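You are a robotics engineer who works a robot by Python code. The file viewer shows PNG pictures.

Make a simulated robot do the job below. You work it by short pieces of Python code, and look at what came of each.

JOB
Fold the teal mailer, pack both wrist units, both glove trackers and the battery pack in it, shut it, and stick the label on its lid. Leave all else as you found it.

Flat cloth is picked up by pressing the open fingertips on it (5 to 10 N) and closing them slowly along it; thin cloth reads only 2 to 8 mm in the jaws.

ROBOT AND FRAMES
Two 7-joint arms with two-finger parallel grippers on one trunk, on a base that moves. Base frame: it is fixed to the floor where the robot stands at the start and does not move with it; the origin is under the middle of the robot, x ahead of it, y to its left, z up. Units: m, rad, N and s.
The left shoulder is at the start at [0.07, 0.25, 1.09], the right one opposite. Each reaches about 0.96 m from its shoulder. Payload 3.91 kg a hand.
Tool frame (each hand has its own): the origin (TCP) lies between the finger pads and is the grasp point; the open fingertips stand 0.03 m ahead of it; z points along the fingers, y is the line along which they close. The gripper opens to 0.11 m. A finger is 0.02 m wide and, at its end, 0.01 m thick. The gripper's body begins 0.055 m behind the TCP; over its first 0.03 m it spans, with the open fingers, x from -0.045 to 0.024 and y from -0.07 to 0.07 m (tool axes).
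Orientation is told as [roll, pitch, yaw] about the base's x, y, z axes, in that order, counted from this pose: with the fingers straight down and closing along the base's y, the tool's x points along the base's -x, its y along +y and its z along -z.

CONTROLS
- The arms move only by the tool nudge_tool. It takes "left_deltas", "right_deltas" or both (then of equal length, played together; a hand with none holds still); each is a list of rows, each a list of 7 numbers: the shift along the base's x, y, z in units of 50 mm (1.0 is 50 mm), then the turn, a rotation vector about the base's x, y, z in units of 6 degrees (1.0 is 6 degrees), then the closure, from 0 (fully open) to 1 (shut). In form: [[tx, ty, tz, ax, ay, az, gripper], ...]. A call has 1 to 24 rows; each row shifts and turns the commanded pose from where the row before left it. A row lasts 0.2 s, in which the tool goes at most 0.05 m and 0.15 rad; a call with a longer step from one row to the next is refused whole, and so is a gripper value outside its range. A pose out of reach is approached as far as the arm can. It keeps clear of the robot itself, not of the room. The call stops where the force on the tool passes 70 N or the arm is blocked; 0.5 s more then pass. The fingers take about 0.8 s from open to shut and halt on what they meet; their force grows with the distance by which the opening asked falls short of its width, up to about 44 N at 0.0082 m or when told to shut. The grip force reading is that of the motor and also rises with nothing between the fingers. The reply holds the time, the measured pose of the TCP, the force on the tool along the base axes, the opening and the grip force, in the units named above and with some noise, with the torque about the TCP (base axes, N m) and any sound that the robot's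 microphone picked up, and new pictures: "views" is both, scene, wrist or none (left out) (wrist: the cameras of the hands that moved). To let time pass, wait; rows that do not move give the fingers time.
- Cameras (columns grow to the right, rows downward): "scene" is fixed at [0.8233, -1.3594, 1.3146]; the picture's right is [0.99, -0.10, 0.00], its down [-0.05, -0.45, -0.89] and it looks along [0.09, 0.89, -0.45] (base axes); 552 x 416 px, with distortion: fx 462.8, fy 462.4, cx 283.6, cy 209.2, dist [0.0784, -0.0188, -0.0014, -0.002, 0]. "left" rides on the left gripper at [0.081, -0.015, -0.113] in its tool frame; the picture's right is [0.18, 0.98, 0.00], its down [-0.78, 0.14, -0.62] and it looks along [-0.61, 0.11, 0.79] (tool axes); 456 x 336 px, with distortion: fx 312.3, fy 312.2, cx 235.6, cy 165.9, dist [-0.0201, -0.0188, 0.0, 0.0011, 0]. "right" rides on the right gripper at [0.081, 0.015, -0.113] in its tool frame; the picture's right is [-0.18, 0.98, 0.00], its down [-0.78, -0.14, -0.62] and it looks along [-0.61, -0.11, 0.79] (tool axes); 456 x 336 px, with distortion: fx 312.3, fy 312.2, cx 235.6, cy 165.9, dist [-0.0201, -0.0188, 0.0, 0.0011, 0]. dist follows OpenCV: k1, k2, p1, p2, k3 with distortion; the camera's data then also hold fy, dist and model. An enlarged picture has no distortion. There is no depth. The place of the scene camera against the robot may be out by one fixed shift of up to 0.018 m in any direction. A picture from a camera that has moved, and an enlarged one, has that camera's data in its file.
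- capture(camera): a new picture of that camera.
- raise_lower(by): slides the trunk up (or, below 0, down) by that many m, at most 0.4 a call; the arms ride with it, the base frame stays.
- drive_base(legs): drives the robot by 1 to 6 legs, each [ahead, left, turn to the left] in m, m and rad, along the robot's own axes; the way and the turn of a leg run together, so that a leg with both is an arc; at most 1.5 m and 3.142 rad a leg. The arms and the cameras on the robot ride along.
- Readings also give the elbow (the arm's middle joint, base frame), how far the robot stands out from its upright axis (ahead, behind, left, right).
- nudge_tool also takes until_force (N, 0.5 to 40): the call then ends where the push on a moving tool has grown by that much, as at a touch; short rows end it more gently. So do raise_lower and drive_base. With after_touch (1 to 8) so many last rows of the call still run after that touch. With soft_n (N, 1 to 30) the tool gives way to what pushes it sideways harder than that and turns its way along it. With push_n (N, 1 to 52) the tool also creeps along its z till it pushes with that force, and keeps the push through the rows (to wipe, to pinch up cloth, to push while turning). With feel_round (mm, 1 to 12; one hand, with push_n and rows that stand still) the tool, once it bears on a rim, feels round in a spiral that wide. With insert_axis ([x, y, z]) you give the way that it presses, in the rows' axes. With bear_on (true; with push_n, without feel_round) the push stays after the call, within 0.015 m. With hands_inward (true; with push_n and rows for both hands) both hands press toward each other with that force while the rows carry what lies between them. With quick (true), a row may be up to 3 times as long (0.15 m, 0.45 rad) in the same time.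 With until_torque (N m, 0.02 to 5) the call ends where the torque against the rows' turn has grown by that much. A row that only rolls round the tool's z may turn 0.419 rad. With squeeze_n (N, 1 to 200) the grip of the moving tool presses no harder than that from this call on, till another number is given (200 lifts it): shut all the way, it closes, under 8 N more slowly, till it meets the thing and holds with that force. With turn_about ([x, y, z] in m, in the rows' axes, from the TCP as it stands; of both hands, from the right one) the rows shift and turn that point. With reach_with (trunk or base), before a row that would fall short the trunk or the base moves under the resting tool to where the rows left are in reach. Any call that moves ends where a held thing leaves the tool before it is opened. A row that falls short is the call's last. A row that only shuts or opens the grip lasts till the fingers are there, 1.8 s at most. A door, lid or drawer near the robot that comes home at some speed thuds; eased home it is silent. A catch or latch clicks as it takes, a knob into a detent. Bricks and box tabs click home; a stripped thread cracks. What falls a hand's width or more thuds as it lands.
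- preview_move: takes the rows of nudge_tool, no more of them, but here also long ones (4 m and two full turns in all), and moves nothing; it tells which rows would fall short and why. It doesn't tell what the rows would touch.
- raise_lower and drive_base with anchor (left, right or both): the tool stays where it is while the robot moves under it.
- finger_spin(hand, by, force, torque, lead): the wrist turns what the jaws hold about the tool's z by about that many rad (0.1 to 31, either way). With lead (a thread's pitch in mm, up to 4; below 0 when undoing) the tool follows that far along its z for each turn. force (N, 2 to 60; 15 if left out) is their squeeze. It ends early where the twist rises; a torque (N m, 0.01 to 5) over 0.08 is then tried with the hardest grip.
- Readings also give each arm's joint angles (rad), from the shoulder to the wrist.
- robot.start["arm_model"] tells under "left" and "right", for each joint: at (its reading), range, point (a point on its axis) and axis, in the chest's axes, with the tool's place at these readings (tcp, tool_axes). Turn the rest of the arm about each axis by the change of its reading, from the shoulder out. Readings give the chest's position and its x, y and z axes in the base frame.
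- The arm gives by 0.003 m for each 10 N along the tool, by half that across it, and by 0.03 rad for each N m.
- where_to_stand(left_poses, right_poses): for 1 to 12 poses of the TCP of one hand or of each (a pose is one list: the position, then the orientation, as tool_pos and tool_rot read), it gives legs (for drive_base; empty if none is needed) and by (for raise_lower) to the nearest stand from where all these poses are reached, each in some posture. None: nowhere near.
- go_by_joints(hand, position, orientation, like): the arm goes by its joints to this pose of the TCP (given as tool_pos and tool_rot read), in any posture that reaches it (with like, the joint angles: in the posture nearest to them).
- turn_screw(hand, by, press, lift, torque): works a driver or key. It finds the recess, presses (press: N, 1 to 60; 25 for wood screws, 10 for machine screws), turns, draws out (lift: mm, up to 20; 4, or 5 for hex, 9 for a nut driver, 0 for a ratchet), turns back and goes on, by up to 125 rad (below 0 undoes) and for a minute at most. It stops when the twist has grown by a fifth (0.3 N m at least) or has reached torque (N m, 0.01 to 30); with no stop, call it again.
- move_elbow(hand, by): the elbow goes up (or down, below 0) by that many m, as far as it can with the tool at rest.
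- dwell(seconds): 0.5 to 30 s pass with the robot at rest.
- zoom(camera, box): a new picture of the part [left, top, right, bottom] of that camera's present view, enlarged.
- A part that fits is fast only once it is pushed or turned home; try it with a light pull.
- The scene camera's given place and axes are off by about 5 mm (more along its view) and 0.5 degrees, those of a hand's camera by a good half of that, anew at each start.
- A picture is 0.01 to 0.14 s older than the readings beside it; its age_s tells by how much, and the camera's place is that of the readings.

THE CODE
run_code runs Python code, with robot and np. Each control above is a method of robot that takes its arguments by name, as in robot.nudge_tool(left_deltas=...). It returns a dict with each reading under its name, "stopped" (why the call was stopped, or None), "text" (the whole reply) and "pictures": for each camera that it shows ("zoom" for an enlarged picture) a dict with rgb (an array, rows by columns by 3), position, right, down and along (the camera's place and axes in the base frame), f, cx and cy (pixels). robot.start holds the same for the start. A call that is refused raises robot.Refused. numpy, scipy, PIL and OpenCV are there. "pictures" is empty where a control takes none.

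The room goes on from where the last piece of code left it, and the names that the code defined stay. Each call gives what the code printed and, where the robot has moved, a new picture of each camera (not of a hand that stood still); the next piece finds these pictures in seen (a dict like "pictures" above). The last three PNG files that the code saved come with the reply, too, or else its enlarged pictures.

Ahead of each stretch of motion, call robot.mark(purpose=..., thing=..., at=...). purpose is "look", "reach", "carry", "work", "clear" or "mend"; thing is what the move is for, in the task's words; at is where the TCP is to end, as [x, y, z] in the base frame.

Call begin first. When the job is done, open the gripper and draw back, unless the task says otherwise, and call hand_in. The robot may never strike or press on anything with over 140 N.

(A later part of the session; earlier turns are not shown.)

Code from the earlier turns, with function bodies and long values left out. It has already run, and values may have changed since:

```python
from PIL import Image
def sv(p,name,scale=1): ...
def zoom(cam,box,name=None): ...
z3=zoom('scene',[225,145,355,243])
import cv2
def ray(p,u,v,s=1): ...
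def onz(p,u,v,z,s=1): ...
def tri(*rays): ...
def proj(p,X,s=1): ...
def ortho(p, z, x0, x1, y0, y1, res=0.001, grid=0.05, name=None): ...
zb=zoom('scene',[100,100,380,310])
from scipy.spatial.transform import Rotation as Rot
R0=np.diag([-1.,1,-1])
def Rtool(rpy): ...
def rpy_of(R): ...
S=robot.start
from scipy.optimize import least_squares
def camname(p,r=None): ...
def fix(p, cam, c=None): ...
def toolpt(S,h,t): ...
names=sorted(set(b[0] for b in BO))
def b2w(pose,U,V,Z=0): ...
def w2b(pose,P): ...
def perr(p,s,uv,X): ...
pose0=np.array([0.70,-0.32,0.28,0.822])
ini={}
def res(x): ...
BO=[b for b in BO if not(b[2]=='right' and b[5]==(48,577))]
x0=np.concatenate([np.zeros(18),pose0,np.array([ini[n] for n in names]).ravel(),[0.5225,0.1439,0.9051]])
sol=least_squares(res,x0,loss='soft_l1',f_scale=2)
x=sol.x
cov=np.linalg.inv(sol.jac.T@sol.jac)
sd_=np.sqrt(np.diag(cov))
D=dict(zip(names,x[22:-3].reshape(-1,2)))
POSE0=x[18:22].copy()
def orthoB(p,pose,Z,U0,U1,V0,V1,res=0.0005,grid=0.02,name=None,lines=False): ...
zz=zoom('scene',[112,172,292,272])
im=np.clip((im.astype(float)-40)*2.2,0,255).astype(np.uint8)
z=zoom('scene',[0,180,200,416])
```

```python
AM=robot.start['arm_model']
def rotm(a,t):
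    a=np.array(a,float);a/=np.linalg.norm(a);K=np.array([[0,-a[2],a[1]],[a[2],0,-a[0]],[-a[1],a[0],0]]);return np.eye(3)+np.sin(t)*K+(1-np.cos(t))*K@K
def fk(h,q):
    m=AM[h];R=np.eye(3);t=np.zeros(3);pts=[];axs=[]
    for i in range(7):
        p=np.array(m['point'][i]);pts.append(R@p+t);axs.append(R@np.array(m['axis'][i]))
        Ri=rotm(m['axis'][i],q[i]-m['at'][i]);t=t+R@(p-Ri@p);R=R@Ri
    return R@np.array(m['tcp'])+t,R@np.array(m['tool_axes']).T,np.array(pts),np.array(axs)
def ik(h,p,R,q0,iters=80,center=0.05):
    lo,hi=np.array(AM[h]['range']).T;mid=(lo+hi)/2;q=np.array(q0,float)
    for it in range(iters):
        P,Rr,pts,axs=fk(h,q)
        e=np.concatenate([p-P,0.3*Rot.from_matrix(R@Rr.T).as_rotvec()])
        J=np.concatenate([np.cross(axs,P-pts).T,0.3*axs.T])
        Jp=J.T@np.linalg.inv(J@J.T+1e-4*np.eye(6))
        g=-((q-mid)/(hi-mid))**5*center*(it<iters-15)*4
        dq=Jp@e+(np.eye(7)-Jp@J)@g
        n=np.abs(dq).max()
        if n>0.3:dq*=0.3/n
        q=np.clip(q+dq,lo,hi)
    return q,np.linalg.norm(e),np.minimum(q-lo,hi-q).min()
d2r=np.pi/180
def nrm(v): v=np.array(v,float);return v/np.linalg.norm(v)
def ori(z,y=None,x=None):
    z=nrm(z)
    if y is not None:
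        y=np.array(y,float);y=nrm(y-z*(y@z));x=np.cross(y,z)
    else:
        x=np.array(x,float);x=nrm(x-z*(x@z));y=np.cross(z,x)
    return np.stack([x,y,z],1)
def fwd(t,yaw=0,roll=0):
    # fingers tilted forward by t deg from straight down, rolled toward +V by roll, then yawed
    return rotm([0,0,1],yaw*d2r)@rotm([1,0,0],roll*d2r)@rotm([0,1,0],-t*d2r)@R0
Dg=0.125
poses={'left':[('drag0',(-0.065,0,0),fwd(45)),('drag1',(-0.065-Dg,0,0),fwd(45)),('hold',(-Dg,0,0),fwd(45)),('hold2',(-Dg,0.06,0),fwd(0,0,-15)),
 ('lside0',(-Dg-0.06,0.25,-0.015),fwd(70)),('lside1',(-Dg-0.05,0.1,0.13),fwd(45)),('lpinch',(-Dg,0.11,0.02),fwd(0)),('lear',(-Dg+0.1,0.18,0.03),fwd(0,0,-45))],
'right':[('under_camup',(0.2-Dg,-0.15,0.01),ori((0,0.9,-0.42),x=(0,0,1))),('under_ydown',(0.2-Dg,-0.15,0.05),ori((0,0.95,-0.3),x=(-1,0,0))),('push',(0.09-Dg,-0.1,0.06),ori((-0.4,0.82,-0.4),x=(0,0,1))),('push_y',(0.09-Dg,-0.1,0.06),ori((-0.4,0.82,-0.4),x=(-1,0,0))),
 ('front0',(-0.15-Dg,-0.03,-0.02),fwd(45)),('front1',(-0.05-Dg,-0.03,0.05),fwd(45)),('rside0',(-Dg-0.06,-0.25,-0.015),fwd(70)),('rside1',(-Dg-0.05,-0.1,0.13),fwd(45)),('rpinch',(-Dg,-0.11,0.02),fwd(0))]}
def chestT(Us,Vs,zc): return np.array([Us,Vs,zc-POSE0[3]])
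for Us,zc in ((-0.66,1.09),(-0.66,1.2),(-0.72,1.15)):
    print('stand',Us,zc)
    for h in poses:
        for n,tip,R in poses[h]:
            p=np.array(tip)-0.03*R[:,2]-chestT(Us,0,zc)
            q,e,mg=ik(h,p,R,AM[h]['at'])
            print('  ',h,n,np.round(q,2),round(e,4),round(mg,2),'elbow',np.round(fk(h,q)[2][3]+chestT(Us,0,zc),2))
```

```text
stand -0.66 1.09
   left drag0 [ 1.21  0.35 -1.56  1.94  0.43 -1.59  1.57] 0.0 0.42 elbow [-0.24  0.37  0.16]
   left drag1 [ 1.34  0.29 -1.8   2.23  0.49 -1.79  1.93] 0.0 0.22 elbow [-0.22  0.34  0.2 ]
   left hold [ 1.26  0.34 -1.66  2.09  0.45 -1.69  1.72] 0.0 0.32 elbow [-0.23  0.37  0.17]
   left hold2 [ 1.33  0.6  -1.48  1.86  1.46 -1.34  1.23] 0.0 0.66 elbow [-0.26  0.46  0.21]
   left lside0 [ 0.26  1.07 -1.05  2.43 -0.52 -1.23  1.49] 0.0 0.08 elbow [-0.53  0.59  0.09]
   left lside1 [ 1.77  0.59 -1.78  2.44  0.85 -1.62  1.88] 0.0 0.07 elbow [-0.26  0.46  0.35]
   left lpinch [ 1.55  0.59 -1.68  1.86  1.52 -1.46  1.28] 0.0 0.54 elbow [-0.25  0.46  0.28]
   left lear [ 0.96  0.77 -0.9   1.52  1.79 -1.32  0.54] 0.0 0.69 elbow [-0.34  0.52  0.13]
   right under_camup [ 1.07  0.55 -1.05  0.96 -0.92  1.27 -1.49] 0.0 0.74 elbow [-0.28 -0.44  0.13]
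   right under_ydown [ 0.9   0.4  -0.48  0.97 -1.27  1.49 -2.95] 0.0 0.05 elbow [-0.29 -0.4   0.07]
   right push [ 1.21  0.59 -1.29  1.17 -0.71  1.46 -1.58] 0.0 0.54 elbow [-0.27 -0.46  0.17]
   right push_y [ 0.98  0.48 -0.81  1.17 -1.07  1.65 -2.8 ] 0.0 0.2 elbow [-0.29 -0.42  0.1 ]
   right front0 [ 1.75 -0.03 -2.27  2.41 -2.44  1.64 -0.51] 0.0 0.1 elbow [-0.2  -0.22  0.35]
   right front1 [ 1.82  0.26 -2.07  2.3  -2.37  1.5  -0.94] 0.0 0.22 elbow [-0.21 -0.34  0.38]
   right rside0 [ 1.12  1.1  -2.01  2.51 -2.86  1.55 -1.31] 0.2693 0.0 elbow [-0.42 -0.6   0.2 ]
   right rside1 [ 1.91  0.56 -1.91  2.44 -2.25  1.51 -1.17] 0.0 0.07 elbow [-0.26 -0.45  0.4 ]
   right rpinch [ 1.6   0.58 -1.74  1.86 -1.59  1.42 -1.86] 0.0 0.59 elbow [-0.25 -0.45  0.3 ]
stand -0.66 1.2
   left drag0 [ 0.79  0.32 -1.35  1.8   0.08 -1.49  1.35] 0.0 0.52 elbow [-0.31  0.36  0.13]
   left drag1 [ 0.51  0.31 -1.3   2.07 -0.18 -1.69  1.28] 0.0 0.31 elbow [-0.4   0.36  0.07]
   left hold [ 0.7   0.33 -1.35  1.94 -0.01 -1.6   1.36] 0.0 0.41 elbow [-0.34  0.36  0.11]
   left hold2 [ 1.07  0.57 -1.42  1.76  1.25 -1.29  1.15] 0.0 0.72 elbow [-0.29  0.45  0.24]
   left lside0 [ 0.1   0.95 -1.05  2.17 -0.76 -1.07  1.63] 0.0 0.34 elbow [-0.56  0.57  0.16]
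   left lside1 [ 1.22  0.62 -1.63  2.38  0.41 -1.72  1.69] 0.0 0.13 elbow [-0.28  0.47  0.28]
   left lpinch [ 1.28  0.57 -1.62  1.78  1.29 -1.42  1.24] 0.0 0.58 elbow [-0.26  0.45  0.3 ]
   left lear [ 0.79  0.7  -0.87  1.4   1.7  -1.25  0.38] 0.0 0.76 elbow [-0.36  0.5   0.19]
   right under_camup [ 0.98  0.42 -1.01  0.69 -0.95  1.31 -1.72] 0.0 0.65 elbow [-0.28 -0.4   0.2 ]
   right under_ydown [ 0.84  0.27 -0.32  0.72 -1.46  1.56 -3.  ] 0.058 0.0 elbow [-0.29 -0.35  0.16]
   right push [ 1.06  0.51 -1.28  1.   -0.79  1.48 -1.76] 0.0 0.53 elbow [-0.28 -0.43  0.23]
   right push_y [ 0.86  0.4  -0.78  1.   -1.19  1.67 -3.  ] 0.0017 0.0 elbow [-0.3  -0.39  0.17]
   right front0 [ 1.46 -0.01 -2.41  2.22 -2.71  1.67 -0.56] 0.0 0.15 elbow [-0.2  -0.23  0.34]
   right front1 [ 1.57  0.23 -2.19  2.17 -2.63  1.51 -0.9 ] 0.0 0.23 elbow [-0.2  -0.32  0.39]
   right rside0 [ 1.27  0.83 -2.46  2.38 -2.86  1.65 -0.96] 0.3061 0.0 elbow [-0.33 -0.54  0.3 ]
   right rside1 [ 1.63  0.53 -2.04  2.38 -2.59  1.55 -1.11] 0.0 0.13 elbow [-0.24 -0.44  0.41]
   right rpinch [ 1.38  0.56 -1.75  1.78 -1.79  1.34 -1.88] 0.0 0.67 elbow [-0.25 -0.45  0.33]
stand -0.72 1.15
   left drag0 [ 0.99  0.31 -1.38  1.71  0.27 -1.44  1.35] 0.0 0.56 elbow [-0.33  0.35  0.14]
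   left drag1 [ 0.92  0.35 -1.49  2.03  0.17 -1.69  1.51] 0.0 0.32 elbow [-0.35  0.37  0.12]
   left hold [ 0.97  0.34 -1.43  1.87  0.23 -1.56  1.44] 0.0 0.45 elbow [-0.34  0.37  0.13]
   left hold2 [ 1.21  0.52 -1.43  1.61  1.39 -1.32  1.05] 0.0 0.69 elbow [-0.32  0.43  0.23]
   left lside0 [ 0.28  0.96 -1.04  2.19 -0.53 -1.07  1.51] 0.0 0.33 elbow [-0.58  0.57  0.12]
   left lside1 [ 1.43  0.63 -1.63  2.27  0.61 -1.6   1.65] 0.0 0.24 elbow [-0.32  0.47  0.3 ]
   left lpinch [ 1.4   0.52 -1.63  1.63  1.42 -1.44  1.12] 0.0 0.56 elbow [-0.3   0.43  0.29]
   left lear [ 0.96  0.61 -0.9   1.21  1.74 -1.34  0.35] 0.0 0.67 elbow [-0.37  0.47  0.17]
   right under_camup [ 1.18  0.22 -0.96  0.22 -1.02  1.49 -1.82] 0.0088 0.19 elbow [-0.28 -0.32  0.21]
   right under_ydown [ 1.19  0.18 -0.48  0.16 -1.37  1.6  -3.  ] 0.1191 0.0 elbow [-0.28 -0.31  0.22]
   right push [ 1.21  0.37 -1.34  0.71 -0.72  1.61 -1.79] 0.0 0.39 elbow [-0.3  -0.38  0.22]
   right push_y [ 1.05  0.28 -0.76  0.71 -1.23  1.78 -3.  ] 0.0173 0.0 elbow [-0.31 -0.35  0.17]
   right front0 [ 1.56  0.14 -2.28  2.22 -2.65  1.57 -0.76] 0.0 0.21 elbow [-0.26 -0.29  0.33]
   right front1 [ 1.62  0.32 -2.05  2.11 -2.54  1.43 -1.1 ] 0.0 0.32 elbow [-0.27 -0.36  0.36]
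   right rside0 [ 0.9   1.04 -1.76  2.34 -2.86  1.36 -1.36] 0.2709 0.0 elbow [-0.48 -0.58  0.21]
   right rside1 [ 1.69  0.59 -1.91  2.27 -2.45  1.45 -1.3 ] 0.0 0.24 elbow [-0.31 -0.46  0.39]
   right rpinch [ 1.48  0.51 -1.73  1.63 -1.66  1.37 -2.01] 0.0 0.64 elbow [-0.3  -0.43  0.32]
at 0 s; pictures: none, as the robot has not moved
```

```python
# ---------- mailer model (mm, flat coordinates, mid-plane) ----------
TH=0.0025
def mir(P): return [(u,-v) for u,v in P]
PAN={}
PAN['base']=(None,None,None,[(-79.5,-123),(79.5,-123),(79.5,123),(-79.5,123)])
PAN['front']=('base',(-79.5,0),(0,1,0),[(-79.5,-120),(-79.5,120),(-154.5,120),(-154.5,11),(-144,0),(-154.5,-11),(-154.5,-120)])
PAN['back']=('base',(79.5,0),(0,-1,0),[(79.5,-120),(154.5,-120),(154.5,120),(79.5,120)])
PAN['lid']=('back',(154.5,0),(0,-1,0),[(154.5,-112),(310,-112),(310,112),(154.5,112)])
PAN['tuck']=('lid',(310,0),(0,-1,0),[(310,-107.5),(360,-107.5),(373,-102),(378.5,-89),(378.5,89),(373,102),(360,107.5),(310,107.5)])
for s,n in ((1,'L'),(-1,'R')):
    f=(lambda P:P) if s==1 else mir
    PAN['fe'+n]=('front',(0,120*s),(s,0,0),f([(-83,120),(-83,191),(-86.5,195),(-136.8,195),(-149.5,171),(-152,120)]))
    PAN['be'+n]=('back',(0,120*s),(s,0,0),f([(83,120),(83,191),(86.5,195),(136.4,195),(148.6,171),(152,120)]))
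    PAN['ow'+n]=('base',(0,123*s),(s,0,0),f([(-80.6,123),(80.6,123),(80.6,199),(-80.6,199)]))
    PAN['st'+n]=('ow'+n,(0,199*s),(s,0,0),f([(-76.5,199),(76.5,199),(76.5,206),(-76.5,206)]))
    PAN['iw'+n]=('st'+n,(0,206*s),(s,0,0),f([(-76.5,206),(76.5,206),(73.5,278.5),(57,278.5),(55,281.5),(29,281.5),(27,278.5),(-27,278.5),(-29,281.5),(-55,281.5),(-57,278.5),(-73.5,278.5)]))
    PAN['lf'+n]=('lid',(0,112*s),(s,0,0),f([(156.6,112),(159,123),(166,137),(180,152),(200,166),(222,178.4),(279.5,178.4),(303,112)]))
def boxT(ang,Tb=None):
    T={}
    for n,(par,pt,ax,poly) in PAN.items():
        if par is None: T[n]=np.eye(4) if Tb is None else Tb
        else:
            R=rotm(ax,ang.get(n,0)*d2r);p=np.array([pt[0]/1e3,pt[1]/1e3,-TH/2]);M=np.eye(4);M[:3,:3]=R;M[:3,3]=p-R@p;T[n]=T[par]@M
    return T
def bpt(T,n,u,v,z=-TH/2): return (T[n]@np.array([u/1e3,v/1e3,z,1]))[:3]
def polys(ang,Tb=None,z=-TH/2):
    T=boxT(ang,Tb);return {n:np.array([bpt(T,n,u,v,z) for u,v in PAN[n][3]]) for n in PAN}
def Tb_(U=0,V=0,yaw=0,Z=0):
    M=np.eye(4);M[:3,:3]=rotm([0,0,1],yaw*d2r);M[:3,3]=[U,V,Z];return M
RW=rotm([0,0,1],POSE0[2]);OW=np.array([POSE0[0],POSE0[1],POSE0[3]])
def t2w(P): return np.array(P)@RW.T+OW
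def w2t(P): return (np.array(P)-OW)@RW
def boxpts(x,y,z,st=0.005):
    g=[np.linspace(a,b,max(2,int(np.ceil((b-a)/st))+1)) for a,b in (x,y,z)]
    P=np.stack(np.meshgrid(*g,indexing='ij'),-1).reshape(-1,3)
    m=np.zeros(len(P),bool)
    for i,(a,b) in enumerate((x,y,z)): m|=np.isclose(P[:,i],a)|np.isclose(P[:,i],b)
    return P[m]
def hand(h,w):
    G={}
    for s,n in((1,'+'),(-1,'-')):
        f=lambda a,b:tuple(sorted((s*(w/2+a),s*(w/2+b))))
        G['tip'+n]=boxpts((-.01,.01),f(0,.01),(.008,.03),.004)
        G['fin'+n]=np.concatenate([boxpts((-.01,.01),f(0,.015),(-.042,.008)),boxpts((-.013,.013),f(0,.016),(-.055,-.042))])
    yy=max(.055,w/2+.015)
    G['body']=np.concatenate([boxpts((-.024,.024),(-.055,.055),(-.075,-.055)),boxpts((-.012,.012),(-yy,yy),(-.07,-.055)),boxpts((-.025,.025),(-.048,.048),(-.102,-.075),.008),boxpts((-.045,-.024),(-.02,.02),(-.1,-.062))])
    a=np.linspace(0,2*np.pi,24,endpoint=False)
    G['wrist']=np.array([[r*np.cos(t),r*np.sin(t),z] for z,r in [(z,.035) for z in np.arange(-.15,-.1,.01)]+[(z,.05) for z in np.arange(-.225,-.15,.01)] for t in a])
    cy=0.016 if h=='right' else -0.016
    G['cam']=np.concatenate([boxpts((.073,.105),(cy-.015,cy+.015),(-.138,-.106),.008),boxpts((.035,.075),(cy/2-.008,cy/2+.008),(-.128,-.118),.008)])
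    return G
def pdist(P,T,n):
    Q=(P-T[n][:3,3])@T[n][:3,:3];poly=np.array(PAN[n][3])/1e3
    q=Q[:,:2];dm=np.full(len(q),1e9);ins=np.zeros(len(q),bool)
    for a,b in zip(poly,np.roll(poly,-1,0)):
        e=b-a;t=np.clip((q-a)@e/(e@e),0,1);dm=np.minimum(dm,np.linalg.norm(q-a-t[:,None]*e,axis=1))
        if a[1]!=b[1]: ins^=((a[1]>q[:,1])!=(b[1]>q[:,1]))&(q[:,0]<a[0]+(q[:,1]-a[1])*e[0]/e[1])
    dm[ins]=0
    return np.hypot(dm,Q[:,2]+TH/2)-TH/2
UE=-0.161;ZT=-0.0025
def clear(h,tip,R,w,ang,Tb,lim=0.006):
    T=boxT(ang,Tb);out=[]
    for g,P in hand(h,w).items():
        P=(P-[0,0,.03])@R.T+tip
        for n in PAN:
            d=pdist(P,T,n).min()
            if d<lim: out.append('%s/%s:%.0f'%(g,n,d*1e3))
        dt=np.hypot(np.maximum(UE-P[:,0],0),np.maximum(P[:,2]-ZT,0)).min()
        if dt<lim: out.append('%s/table:%.0f'%(g,dt*1e3))
    return out
def draw(p,cam,ang,Tb,s=2,name=None,hands=(),only=None,z=0):
    im=np.array(Image.fromarray(p['rgb']).resize((int(p['rgb'].shape[1]*s),int(p['rgb'].shape[0]*s)),Image.LANCZOS));q=fix(p,cam)
    for n,P in polys(ang,Tb,z).items():
        if only and n not in only: continue
        Wp=t2w(P)
        if ((Wp-q['position'])@q['along']).min()<0.02: continue
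        cv2.polylines(im,[np.round(proj(q,Wp,s)*8).astype(np.int32)],True,(255,80,0),1,cv2.LINE_AA,3)
    for h,tip,R,w in hands:
        for g,P in hand(h,w).items():
            for u,v in proj(q,t2w((P-[0,0,.03])@R.T+tip),s): 
                if 0<=u<im.shape[1]-1 and 0<=v<im.shape[0]-1: im[int(v),int(u)]=(255,255,0)
    if name: Image.fromarray(im).save(name)
    return im
def tipof(r,h):
    R=RW.T@Rtool(r[h+'_tool_rot']);return w2t(r[h+'_tool_pos'])+0.03*R[:,2],R
z=zoom('scene',[40,0,240,150]);draw(z,'scene',{},None,2,'a.png',[(h,*tipof(S,h),.11) for h in('left','right')])
draw(zb,'scene',{},None,2,'b.png')
Dg=0.121
up=(0,0,1)
seq={'left':[((-0.068,0,0),fwd(45)),((-0.068-Dg,0,0),fwd(45)),((-Dg,0,0),fwd(45)),((-Dg,0.06,0),fwd(0,0,-10)),((-Dg+0.09,0.175,0.035),ori((-0.35,-0.7,-0.6),x=(-1,0,0))),((-Dg-0.09,0.175,0.035),ori((0.35,-0.7,-0.6),x=(-1,0,0))),((-Dg-0.062,0.26,-0.02),fwd(0,0,-45)),((-Dg,0.11,0.02),fwd(0))],
'right':[((0.18-Dg,-0.17,0.025),ori((-0.4,0.88,-0.26),x=up)),((0.03-Dg,-0.11,0.085),ori((-0.4,0.88,-0.26),x=up)),((0.04-Dg,-0.09,0.035),ori((0,0.95,-0.3),x=up)),((-0.14-Dg,-0.09,-0.02),ori((0.45,0.8,-0.35),x=up)),((-0.05-Dg,-0.09,0.05),ori((0.45,0.8,-0.35),x=up)),((-Dg-0.062,-0.26,-0.02),fwd(0,0,45)),((-Dg,-0.11,0.02),fwd(0))]}
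for Us in(-0.62,-0.66,-0.70):
  for Vs in(-0.05,0.0,0.05):
    for zc in(1.09,1.18):
        o=[]
        for h in seq:
            q=AM[h]['at'];mm=[]
            for tip,R in seq[h]:
                q,e,mg=ik(h,np.array(tip)-0.03*R[:,2]-chestT(Us,Vs,zc),R,q,50);mm.append(round(mg if e<2e-3 else -e,2))
            o.append(mm)
        print(Us,Vs,zc,*[np.array(m) for m in o])
```

```text
-0.62 -0.05 1.09 [0.36 0.11 0.26 0.51 0.41 0.12 0.53 0.49] [0.33 0.77 0.71 0.07 0.14 0.38 0.59]
-0.62 -0.05 1.18 [0.46 0.25 0.38 0.52 0.43 0.25 0.66 0.51] [0.23 0.74 0.85 0.28 0.29 0.28 0.63]
-0.62 0.0 1.09 [0.34 0.13 0.28 0.56 0.47 0.07 0.46 0.51] [0.26 0.7  0.72 0.07 0.14 0.22 0.54]
-0.62 0.0 1.18 [0.41 0.21 0.35 0.5  0.48 0.2  0.59 0.52] [0.11 0.67 0.86 0.28 0.29 0.15 0.6 ]
-0.62 0.05 1.09 [0.33 0.16 0.29 0.62 0.51 0.04 0.41 0.53] [0.16 0.63 0.74 0.09 0.16 0.06 0.5 ]
-0.62 0.05 1.18 [0.39 0.17 0.32 0.49 0.52 0.18 0.54 0.54] [-0.01  0.59  0.88  0.3   0.31  0.07  0.56]
-0.66 -0.05 1.09 [0.43 0.2  0.35 0.61 0.35 0.22 0.64 0.49] [0.07 0.67 0.84 0.15 0.24 0.36 0.59]
-0.66 -0.05 1.18 [0.53 0.31 0.42 0.56 0.37 0.34 0.76 0.52] [-0.03  0.63  0.98  0.35  0.39  0.26  0.63]
-0.66 0.0 1.09 [0.41 0.19 0.34 0.63 0.4  0.17 0.57 0.51] [-0.01  0.61  0.85  0.14  0.24  0.22  0.57]
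-0.66 0.0 1.18 [0.49 0.26 0.38 0.55 0.42 0.29 0.7  0.53] [-0.03  0.57  0.99  0.35  0.38  0.15  0.61]
-0.66 0.05 1.09 [0.39 0.21 0.34 0.63 0.45 0.15 0.52 0.52] [-0.02  0.53  0.88  0.16  0.26  0.11  0.55]
-0.66 0.05 1.18 [0.47 0.22 0.35 0.54 0.47 0.27 0.65 0.54] [-0.04  0.5   1.02  0.36  0.4   0.08  0.59]
-0.7 -0.05 1.09 [0.5  0.28 0.43 0.6  0.28 0.32 0.76 0.49] [-0.04  0.58  0.99  0.23  0.35  0.34  0.58]
-0.7 -0.05 1.18 [0.61 0.38 0.49 0.58 0.31 0.43 0.84 0.53] [-0.06  0.56  1.    0.42  0.49  0.24  0.64]
-0.7 0.0 1.09 [0.48 0.26 0.41 0.61 0.34 0.28 0.69 0.51] [-0.04  0.52  0.99  0.23  0.35  0.23  0.57]
-0.7 0.0 1.18 [0.57 0.33 0.45 0.58 0.36 0.39 0.81 0.54] [-0.07  0.5   1.03  0.42  0.48  0.15  0.62]
-0.7 0.05 1.09 [0.46 0.26 0.4  0.62 0.38 0.26 0.64 0.52] [-0.05  0.45  0.99  0.25  0.36  0.15  0.54]
-0.7 0.05 1.18 [0.55 0.3  0.42 0.57 0.4  0.37 0.77 0.54] [-0.08  0.43  0.96  0.44  0.5   0.07  0.61]
at 0 s; pictures: a.png, b.png
```

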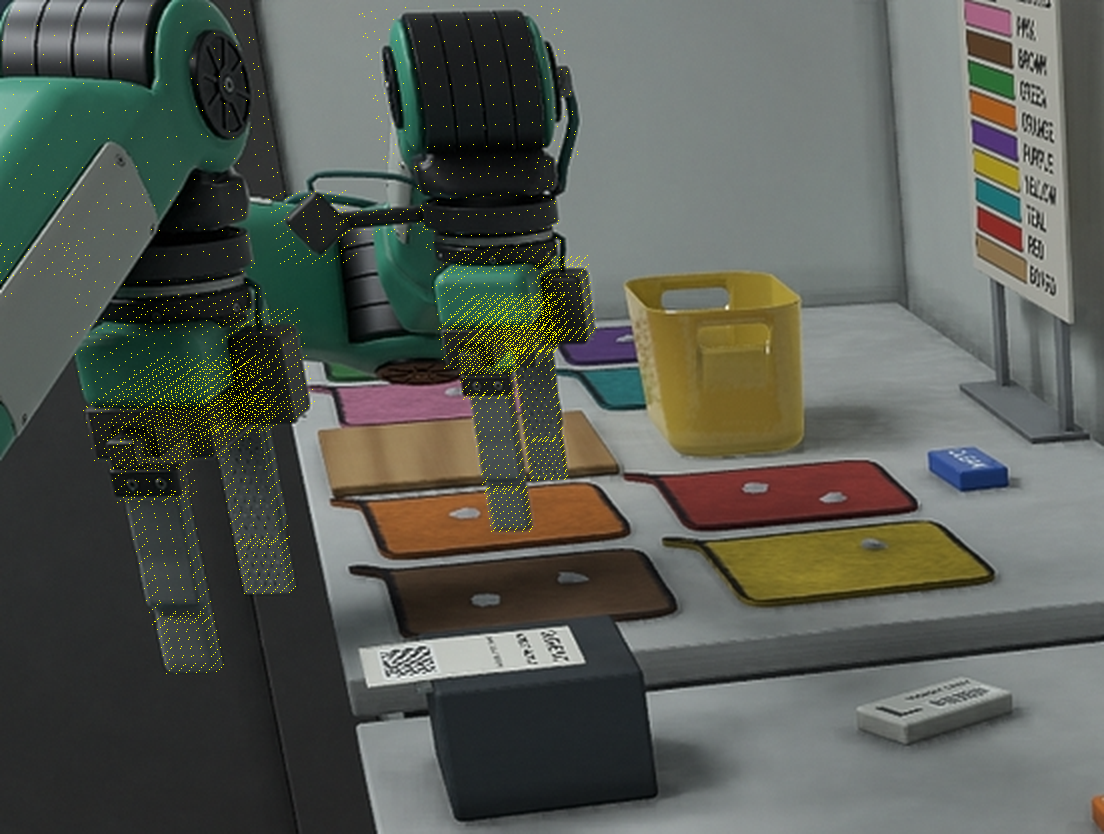

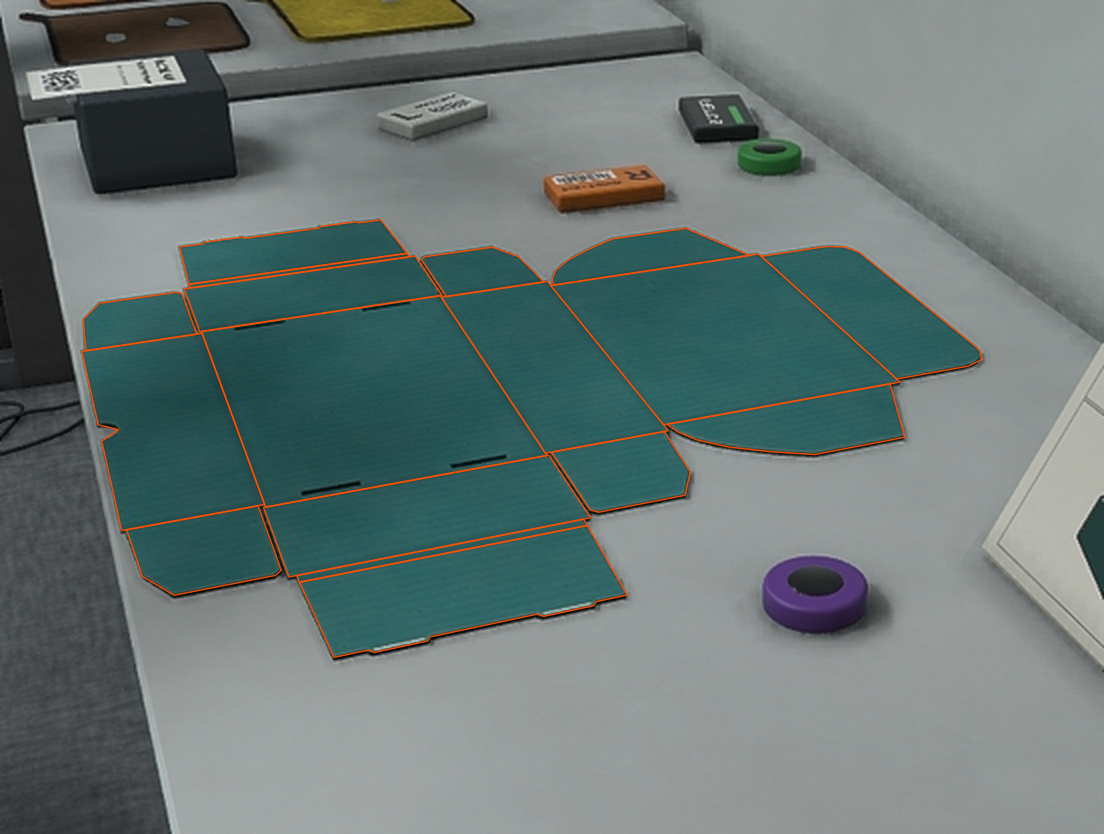

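```python
def show(r,hs=('left','right')):
    print('t',r['time'],'stopped:',r['stopped'])
    for h in hs:
        tip,R=tipof(r,h)
        print(h,'tip(T,mm)',np.round(tip*1e3,1),'z',np.round(R[:,2],2),'x',np.round(R[:,0],2),'F',np.round(RW.T@np.array(r[h+'_ft_force']),1),'M',np.round(RW.T@np.array(r[h+'_wrist_torque']),2),'w',r[h+'_gripper_width'],'gf',r[h+'_gripper_force'],'q',np.round(r[h+'_joint angles'],2))
    for k in r:
        if 'sound' in k or 'hear' in k or 'mic' in k: print(k,r[k])
def mark(purpose,thing,tip,R=None):
    at=t2w(np.array(tip)-(0.03*R[:,2] if R is not None else 0));robot.mark(purpose=purpose,thing=thing,at=[round(float(a),4) for a in at])
def leg_to(r,Us,Vs,hd=0):
    x,y,th=r['robot x, y, heading'];tg=t2w([Us,Vs,0])[:2];dth=POSE0[2]+hd-th
    d=rotm([0,0,1],-(th+dth/2))[:2,:2]@(tg-[x,y])/np.sinc(dth/2/np.pi)
    return [float(d[0]),float(d[1]),float(dth)]
mark('reach','teal mailer',(-0.068,0,0),fwd(45))
r=robot.raise_lower(by=0.06)
lg=leg_to(r,-0.635,-0.05);print(lg)
r=robot.drive_base(legs=[lg]);print(r['text']);show(r);print(w2t(r['chest position']))
LAST=r
```

```text
[0.03281536007509885, -0.5749522699297964, 0.27583202582040584]
time: 4.8
left_tool_pos: [0.566, -0.2862, 1.0331]
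left_tool_rot: [0.001, 0.002, 0.26]
left_ft_force: [-0.3, 0.2, -0.9]
left_wrist_torque: [-0.04, 0.02, -0.01]
left_gripper_width: 0.1098
left_gripper_force: 0.1
left_joint angles: [1.292, 0.632, -1.011, 1.974, 1.504, -2.016, 1.265]
left_elbow: [0.3652, -0.0158, 1.0677]
right_tool_pos: [0.6007, -0.6554, 1.0686]
right_tool_rot: [-0.001, 0.0, 0.26]
right_ft_force: [-0.4, -0.3, -1.1]
right_wrist_torque: [-0.06, -0.01, -0.01]
right_gripper_width: 0.1099
right_gripper_force: 0.1
right_joint angles: [1.36, 0.798, -0.979, 2.155, -1.45, 2.018, -1.801]
right_elbow: [0.5885, -0.9896, 1.0965]
trunk travel left (down, up): [-0.583, 0.357]
robot x, y, heading: [0.1037, -0.5773, 0.257]
stands out: [0.567, 0.29, 0.555, 0.606]
chest position: [0.112, -0.5718, 1.1472]
chest axes: [[0.9665, 0.2568, -0.0036], [-0.2568, 0.9665, -0.0004], [0.0033, 0.0013, 1.0]]
t 4.8 stopped: None
left tip(T,mm) [-123.4   88.8  202. ] z [-0.  0. -1.] x [-1.    0.02  0.  ] F [-0.2  0.3 -0.9] M [-0.03  0.03 -0.01] w 0.1098 gf 0.1 q [ 1.29  0.63 -1.01  1.97  1.5  -2.02  1.26]
right tip(T,mm) [-191.9 -275.6  237.5] z [-0. -0. -1.] x [-1.    0.02  0.  ] F [-0.5 -0.2 -1.1] M [-0.06  0.01 -0.01] w 0.1099 gf 0.1 q [ 1.36  0.8  -0.98  2.15 -1.45  2.02 -1.8 ]
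[-0.6385 -0.0603  0.3461]
at 5 s; pictures: scene, right, left
```

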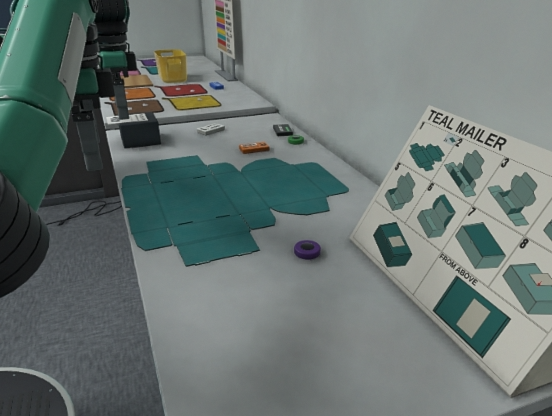

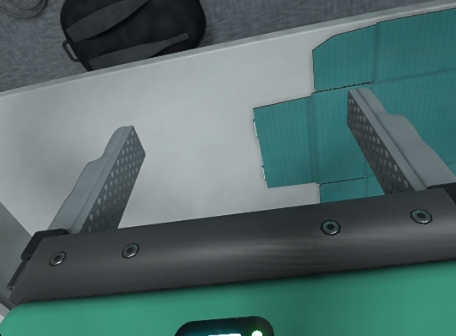

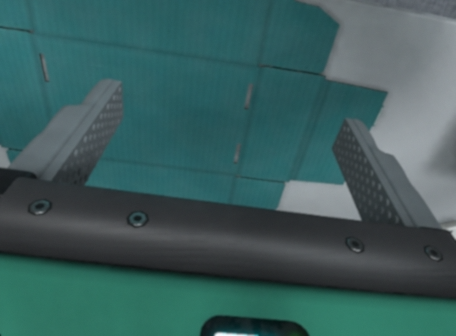

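```python
zr_b=zoom('right',[220,0,456,210]);zl_b=zoom('left',[0,0,420,230])
draw(zr_b,'right',{},None,2.4,'a.png');draw(zl_b,'left',{},None,2.4,'b.png')
zs_b=zoom('scene',[60,85,160,185]);draw(zs_b,'scene',{},None,2,'c.png',[(h,*tipof(r,h),.11) for h in('left','right')])
S2=r
```

```text
at 5 s; pictures: a.png, b.png, c.png
```

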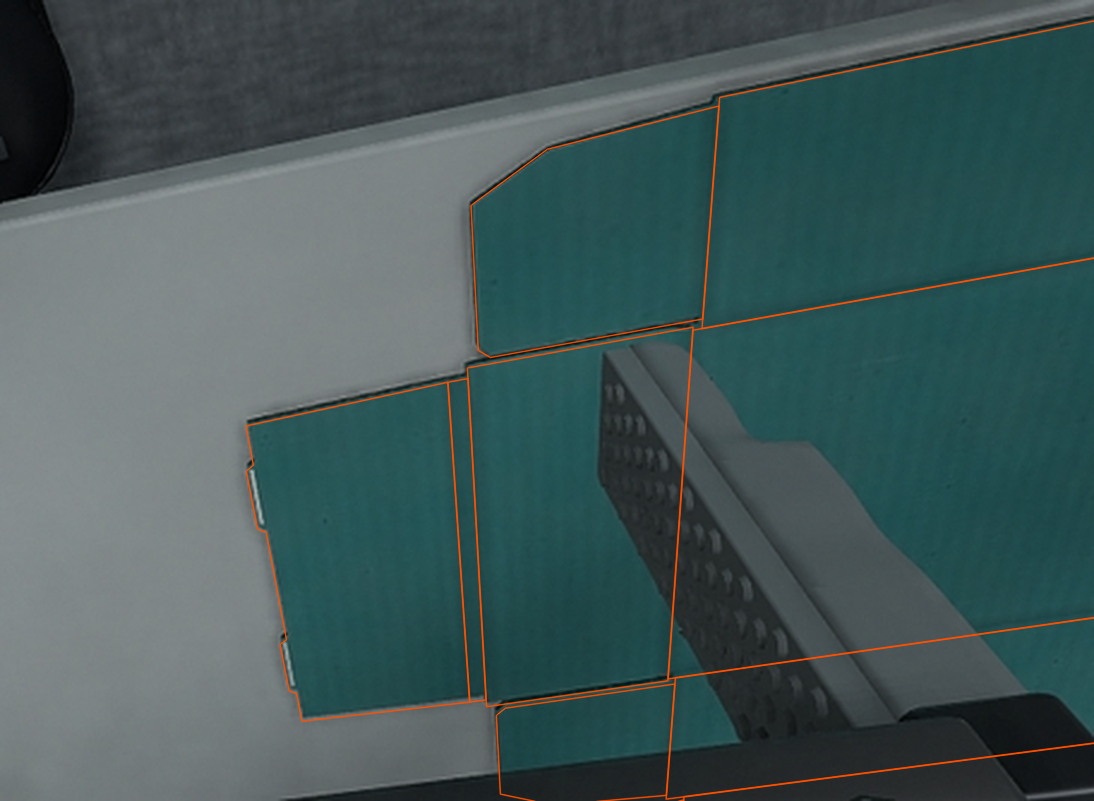

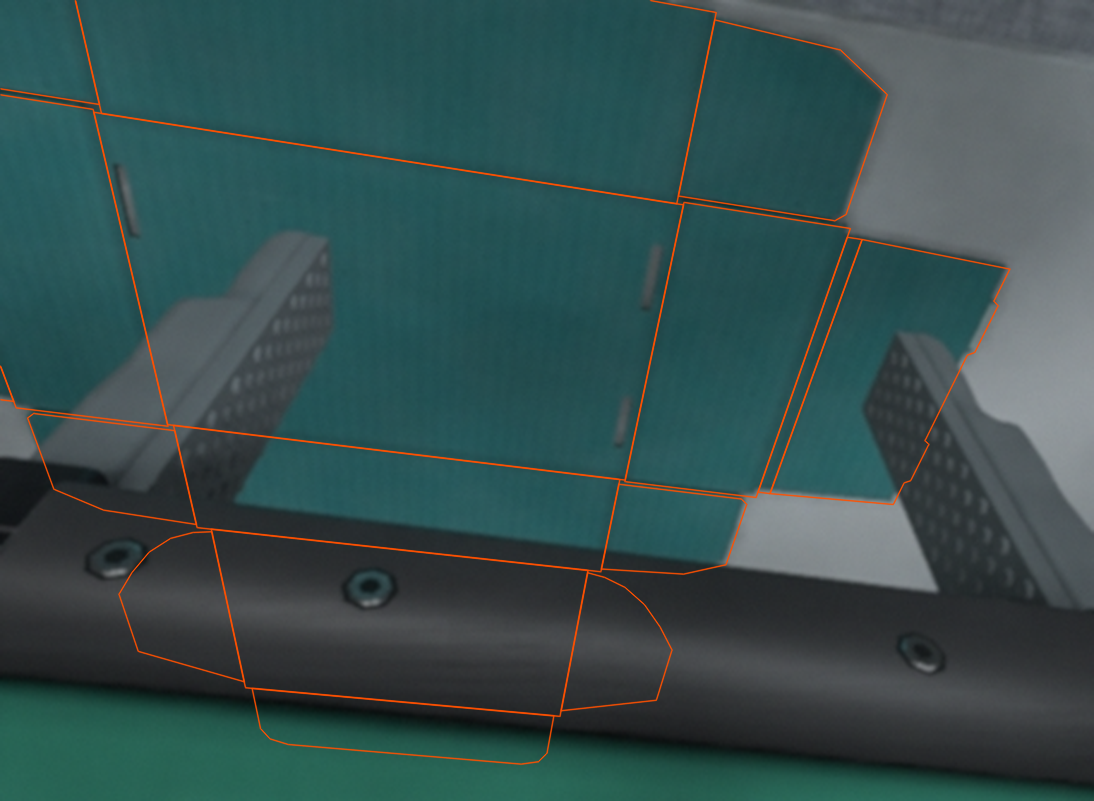

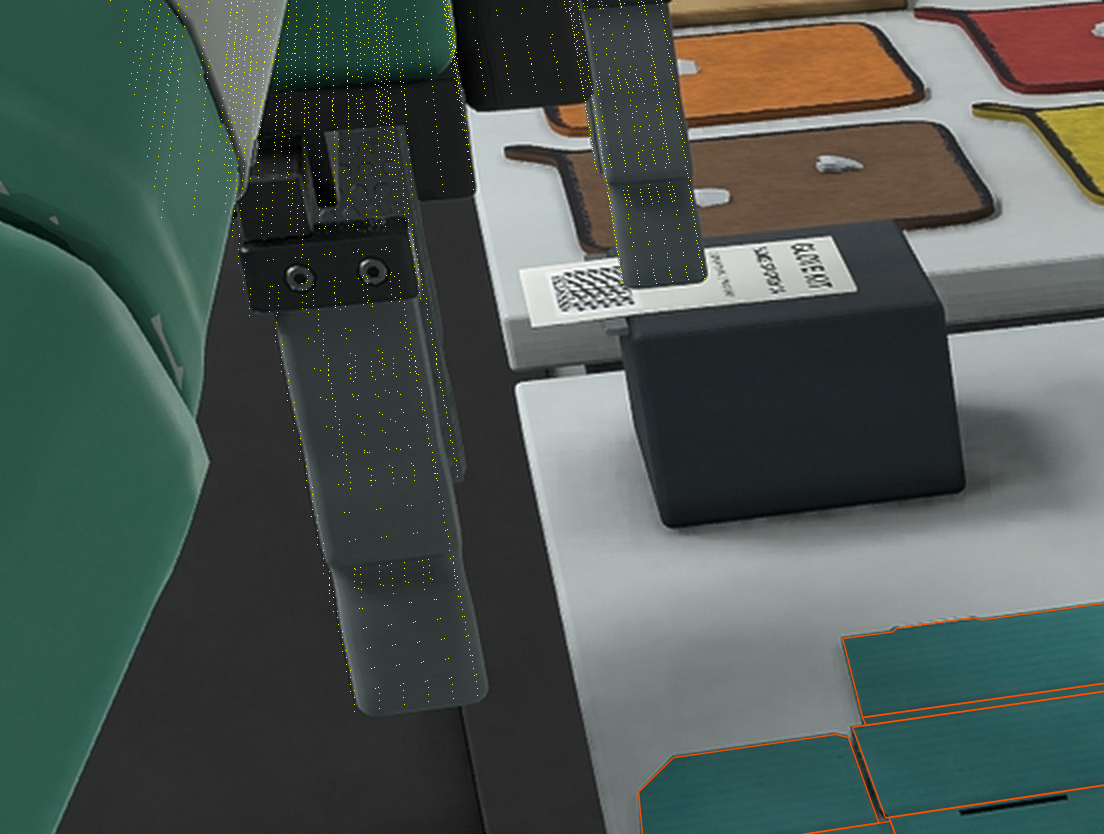

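```python
from scipy.spatial.transform import Slerp
CMD={}
def sync(r,hs=('left','right')):
    for h in hs:
        tip,R=tipof(r,h);g=CMD[h][2] if h in CMD else 0.0
        CMD[h]=(tip,R,g)
sync(LAST)
def gw(w): return float(np.clip(1-w/0.11,0,1))
def interp(a,b,t):
    rv=Rot.from_matrix(b[1]@a[1].T).as_rotvec()
    return (a[0]+(b[0]-a[0])*t,Rot.from_rotvec(rv*t).as_matrix()@a[1],a[2]+(b[2]-a[2])*t)
def tcp(a): return a[0]-0.03*a[1][:,2]
def cost(a,b,v,w): return max(np.linalg.norm(tcp(b)-tcp(a))/v,np.linalg.norm(b[0]-a[0])/v,Rot.from_matrix(b[1]@a[1].T).magnitude()/w)
def fill(h,wps,start=None):
    cur=start or CMD[h];out=[cur]
    for wp in wps:
        p=np.array(wp[0],float) if wp[0] is not None else cur[0]
        R=wp[1] if len(wp)>1 and wp[1] is not None else cur[1]
        g=wp[2] if len(wp)>2 and wp[2] is not None else cur[2]
        cur=(p,R,g);out.append(cur)
    return out
def path(h,wps,v=0.035,w=0.125,n=None,start=None,each=False):
    """poses, one per row; each=True keeps every waypoint as a row end"""
    W=fill(h,wps,start);c=np.array([max(cost(a,b,v,w),abs(a[2]-b[2])/0.3,1e-6) for a,b in zip(W,W[1:])])
    if each:
        return [interp(a,b,(k+1)/m) for a,b,m in zip(W,W[1:],np.ceil(c-1e-9).astype(int)) for k in range(m)]
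    cs=np.concatenate([[0],np.cumsum(c)]);n=n or max(1,int(np.ceil(cs[-1])));out=[]
    for s in np.linspace(0,cs[-1],n+1)[1:]:
        i=min(np.searchsorted(cs,s-1e-12)-1,len(c)-1);out.append(interp(W[i],W[i+1],(s-cs[i])/c[i]))
    return out
def rows(h,P,start=None):
    cur=start or CMD[h];out=[]
    for b in P:
        out.append([*map(float,RW@(tcp(b)-tcp(cur))/0.05),*map(float,RW@Rot.from_matrix(b[1]@cur[1].T).as_rotvec()/(6*d2r)),float(np.clip(b[2],0,1))]);cur=b
    return out
def prev(L=None,R=None):
    kw={}
    for h,P in(('left',L),('right',R)):
        if P:
            k=int(np.ceil(len(P)/24));Q=P[::-1][::k][::-1];kw[h+'_deltas']=rows(h,Q)
    if len(kw)==2:
        n=max(map(len,kw.values()))
        for k in kw: kw[k]+=[[0]*6+[kw[k][-1][6]]]*(n-len(kw[k]))
    print(robot.preview_move(**kw)['text'])
def run(L=None,R=None,views='none',quiet=False,**kw):
    global LAST
    PP={h:list(P) for h,P in(('left',L),('right',R)) if P};n=max(map(len,PP.values()))
    for h in PP: PP[h]+=[PP[h][-1]]*(n-len(PP[h]))
    k=int(np.ceil(n/24));m=int(np.ceil(n/k))
    for i in range(0,n,m):
        args={h+'_deltas':rows(h,PP[h][i:i+m]) for h in PP}
        r=robot.nudge_tool(**args,views=views,**kw);LAST=r
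        for h in PP: CMD[h]=PP[h][i:i+m][-1]
        extra=[l for l in r['text'].split('\n') if not any(l.startswith(a) for a in('time','left_','right_','trunk travel','robot x','stands out','chest'))]
        if extra: print('  >>',extra)
        if r['stopped'] or 'push_n' in kw or 'soft_n' in kw:
            sync(r,list(PP))
            if r['stopped']: break
    if not quiet: show(r,list(PP))
    return r
def hold(h,n=3): return [CMD[h]]*n
mark('reach','teal mailer',(-0.061,0,0.007),fwd(45))
P=path('left',[((-0.07,0.005,0.05),fwd(45),0),((-0.061,0,0.012),None)],each=True)
prev(L=P)
r=run(L=P)
r=run(L=path('left',[((-0.061,0,0.002),)],v=0.001),until_force=5)
r=run(L=hold('left'));print(r['text'])
```

```text
every row is in reach
  >> ["left joints allow a turn about the tool's z of: [5.411, -2.618]"]
t 7.5 stopped: None
left tip(T,mm) [-61.8   0.2  10.8] z [ 0.71  0.   -0.71] x [-0.71 -0.   -0.71] F [-0.1  0.3 -0.3] M [-0.03  0.03  0.  ] w 0.1098 gf 0.1 q [ 1.11  0.54 -1.58  2.05  0.31 -1.53  1.58]
  >> ["left joints allow a turn about the tool's z of: [5.411, -2.618]", "stopped in row 7 (left hand): the force on the tool changed by as much as was asked; the commanded pose now lies on the row's line, as far along as the tool got"]
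t 9.4 stopped: stopped in row 7 (left hand): the force on the tool changed by as much as was asked; the commanded pose now lies on the row's line, as far along as the tool got
left tip(T,mm) [-62.2  -1.3   8.6] z [ 0.71  0.   -0.7 ] x [-0.7  -0.   -0.71] F [ 0.2 -0.2  0.3] M [-0.01 -0.01  0.  ] w 0.1098 gf 0.1 q [ 1.12  0.54 -1.6   2.05  0.32 -1.53  1.59]
  >> ["left joints allow a turn about the tool's z of: [5.411, -2.618]"]
t 10.1 stopped: None
left tip(T,mm) [-62.2  -1.3   8.5] z [ 0.71  0.   -0.71] x [-0.71 -0.   -0.71] F [ 0.6  0.2 -0.4] M [ 0.01  0.02 -0.01] w 0.1098 gf 0.0 q [ 1.12  0.54 -1.6   2.05  0.32 -1.53  1.59]
time: 10.1
left_tool_pos: [0.6292, -0.3618, 0.8308]
left_tool_rot: [0.0, -0.787, 0.282]
left_ft_force: [0.5, 0.3, -0.4]
left_mean force: [-0.27, 0.08, 0.05]
left_wrist_torque: [0.0, 0.02, -0.01]
left_gripper_width: 0.1098
left_gripper_force: 0.0
left_joint angles: [1.121, 0.536, -1.595, 2.053, 0.318, -1.529, 1.592]
left_elbow: [0.3713, -0.054, 0.991]
right_tool_pos: [0.6015, -0.6547, 1.0673]
right_tool_rot: [-0.001, 0.0, 0.26]
right_ft_force: [0.0, 0.0, -0.2]
right_mean force: [-0.22, -0.04, 0.31]
right_wrist_torque: [0.01, -0.03, -0.02]
right_gripper_width: 0.1099
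right_gripper_force: 0.1
right_joint angles: [1.361, 0.796, -0.977, 2.154, -1.449, 2.018, -1.801]
right_elbow: [0.5877, -0.9896, 1.0964]
left joints allow a turn about the tool's z of: [5.411, -2.618]
trunk travel left (down, up): [-0.582, 0.358]
robot x, y, heading: [0.1036, -0.5772, 0.257]
stands out: [0.589, 0.29, 0.503, 0.607]
chest position: [0.1113, -0.5733, 1.1463]
chest axes: [[0.9664, 0.2568, -0.0037], [-0.2568, 0.9665, 0.0005], [0.0037, 0.0005, 1.0]]
at 10 s; pictures: scene, left
```

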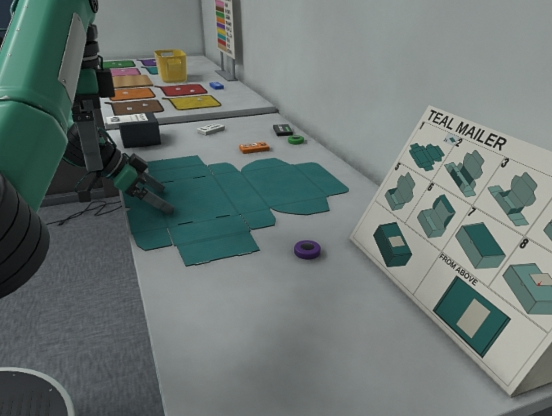

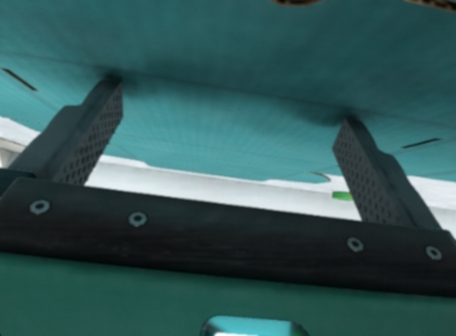

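```python
mark('work','teal mailer',(-0.062,0,0.005),fwd(45))
t,R_,g=CMD['left']
r=run(L=path('left',[(t+[0,0,-0.0035],)],n=2)+[(t+[0,0,-0.0035],R_,g)]*3)
print(r['left_mean force'])
z=zoom('scene',[110,160,200,228]);draw(z,'scene',{},None,2,'a.png',[('left',*tipof(r,'left'),.11)])
```

```text
>> ["left joints allow a turn about the tool's z of: [5.411, -2.618]"]
t 11.2 stopped: None
left tip(T,mm) [-62.2  -1.2   8.3] z [ 0.71  0.   -0.7 ] x [-0.7  -0.   -0.71] F [0.  0.5 5.3] M [ 0.01 -0.11  0.01] w 0.1097 gf 0.1 q [ 1.12  0.54 -1.6   2.05  0.31 -1.53  1.59]
[-0.55, 0.77, 6.52]
at 11 s; pictures: scene, a.png
```

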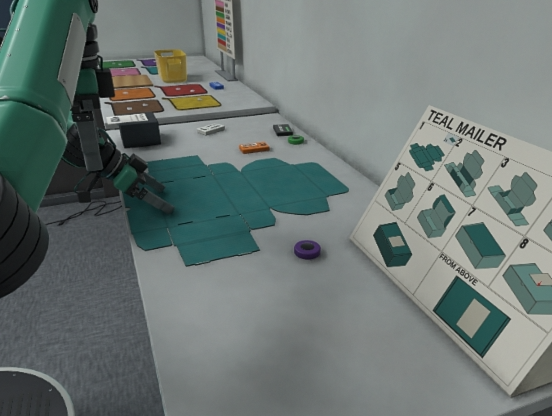

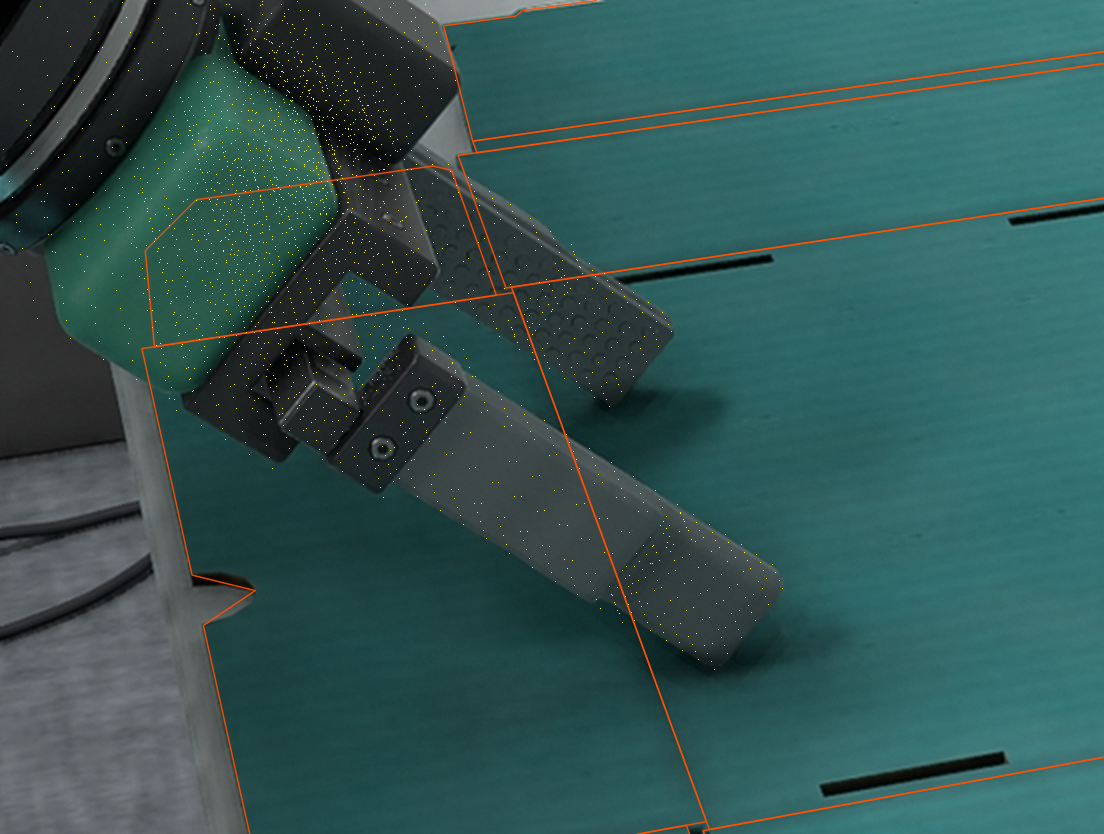

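```python
_run=run
def run(L=None,R=None,views='none',quiet=False,**kw):
    global LAST
    PP={h:list(P) for h,P in(('left',L),('right',R)) if P};n=max(map(len,PP.values()))
    for h in PP: PP[h]+=[PP[h][-1]]*(n-len(PP[h]))
    k=int(np.ceil(n/24));m=int(np.ceil(n/k))
    for i in range(0,n,m):
        args={h+'_deltas':rows(h,PP[h][i:i+m]) for h in PP}
        r=robot.nudge_tool(**args,views=views,**kw);LAST=r
        for h in PP: CMD[h]=PP[h][i:i+m][-1]
        extra=[l for l in r['text'].split('\n') if 'joints allow' not in l and not any(l.startswith(a) for a in('time','left_','right_','trunk travel','robot x','stands out','chest'))]
        if extra: print('  >>',extra)
        if r['stopped'] or 'push_n' in kw or 'soft_n' in kw:
            sync(r,list(PP))
            if r['stopped']: break
    if not quiet:
        show(r)
        for h in('left','right'):
            if h+'_mean force' in r: print(h,'meanF',np.round(RW.T@np.array(r[h+'_mean force']),2))
    return r
t,R_,g=CMD['left']
mark('work','teal mailer',t+[-0.121,0,0],R_)
P=path('left',[(t+[-0.004,0,-0.0015],),(t+[-0.07,0,-0.0015],)],v=0.012,each=True)
r=run(L=P)
z=zoom('scene',[70,120,330,290]);draw(z,'scene',{},Tb_(-0.07,0,0,0.001),2,'a.png')
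```

```text
t 13.1 stopped: None
left tip(T,mm) [-130.    1.    7.] z [ 0.72  0.01 -0.7 ] x [-0.7  -0.   -0.72] F [4.3 1.3 7.7] M [ 0.02 -0.19 -0.08] w 0.1098 gf 0.0 q [ 1.06  0.54 -1.64  2.21  0.22 -1.67  1.67]
right tip(T,mm) [-191.2 -275.2  236.2] z [-0. -0. -1.] x [-1.    0.02  0.  ] F [-0.6 -0.8 -0.5] M [0.03 0.   0.  ] w 0.1099 gf 0.1 q [ 1.36  0.8  -0.98  2.15 -1.45  2.02 -1.8 ]
at 13 s; pictures: scene, left, a.png
```

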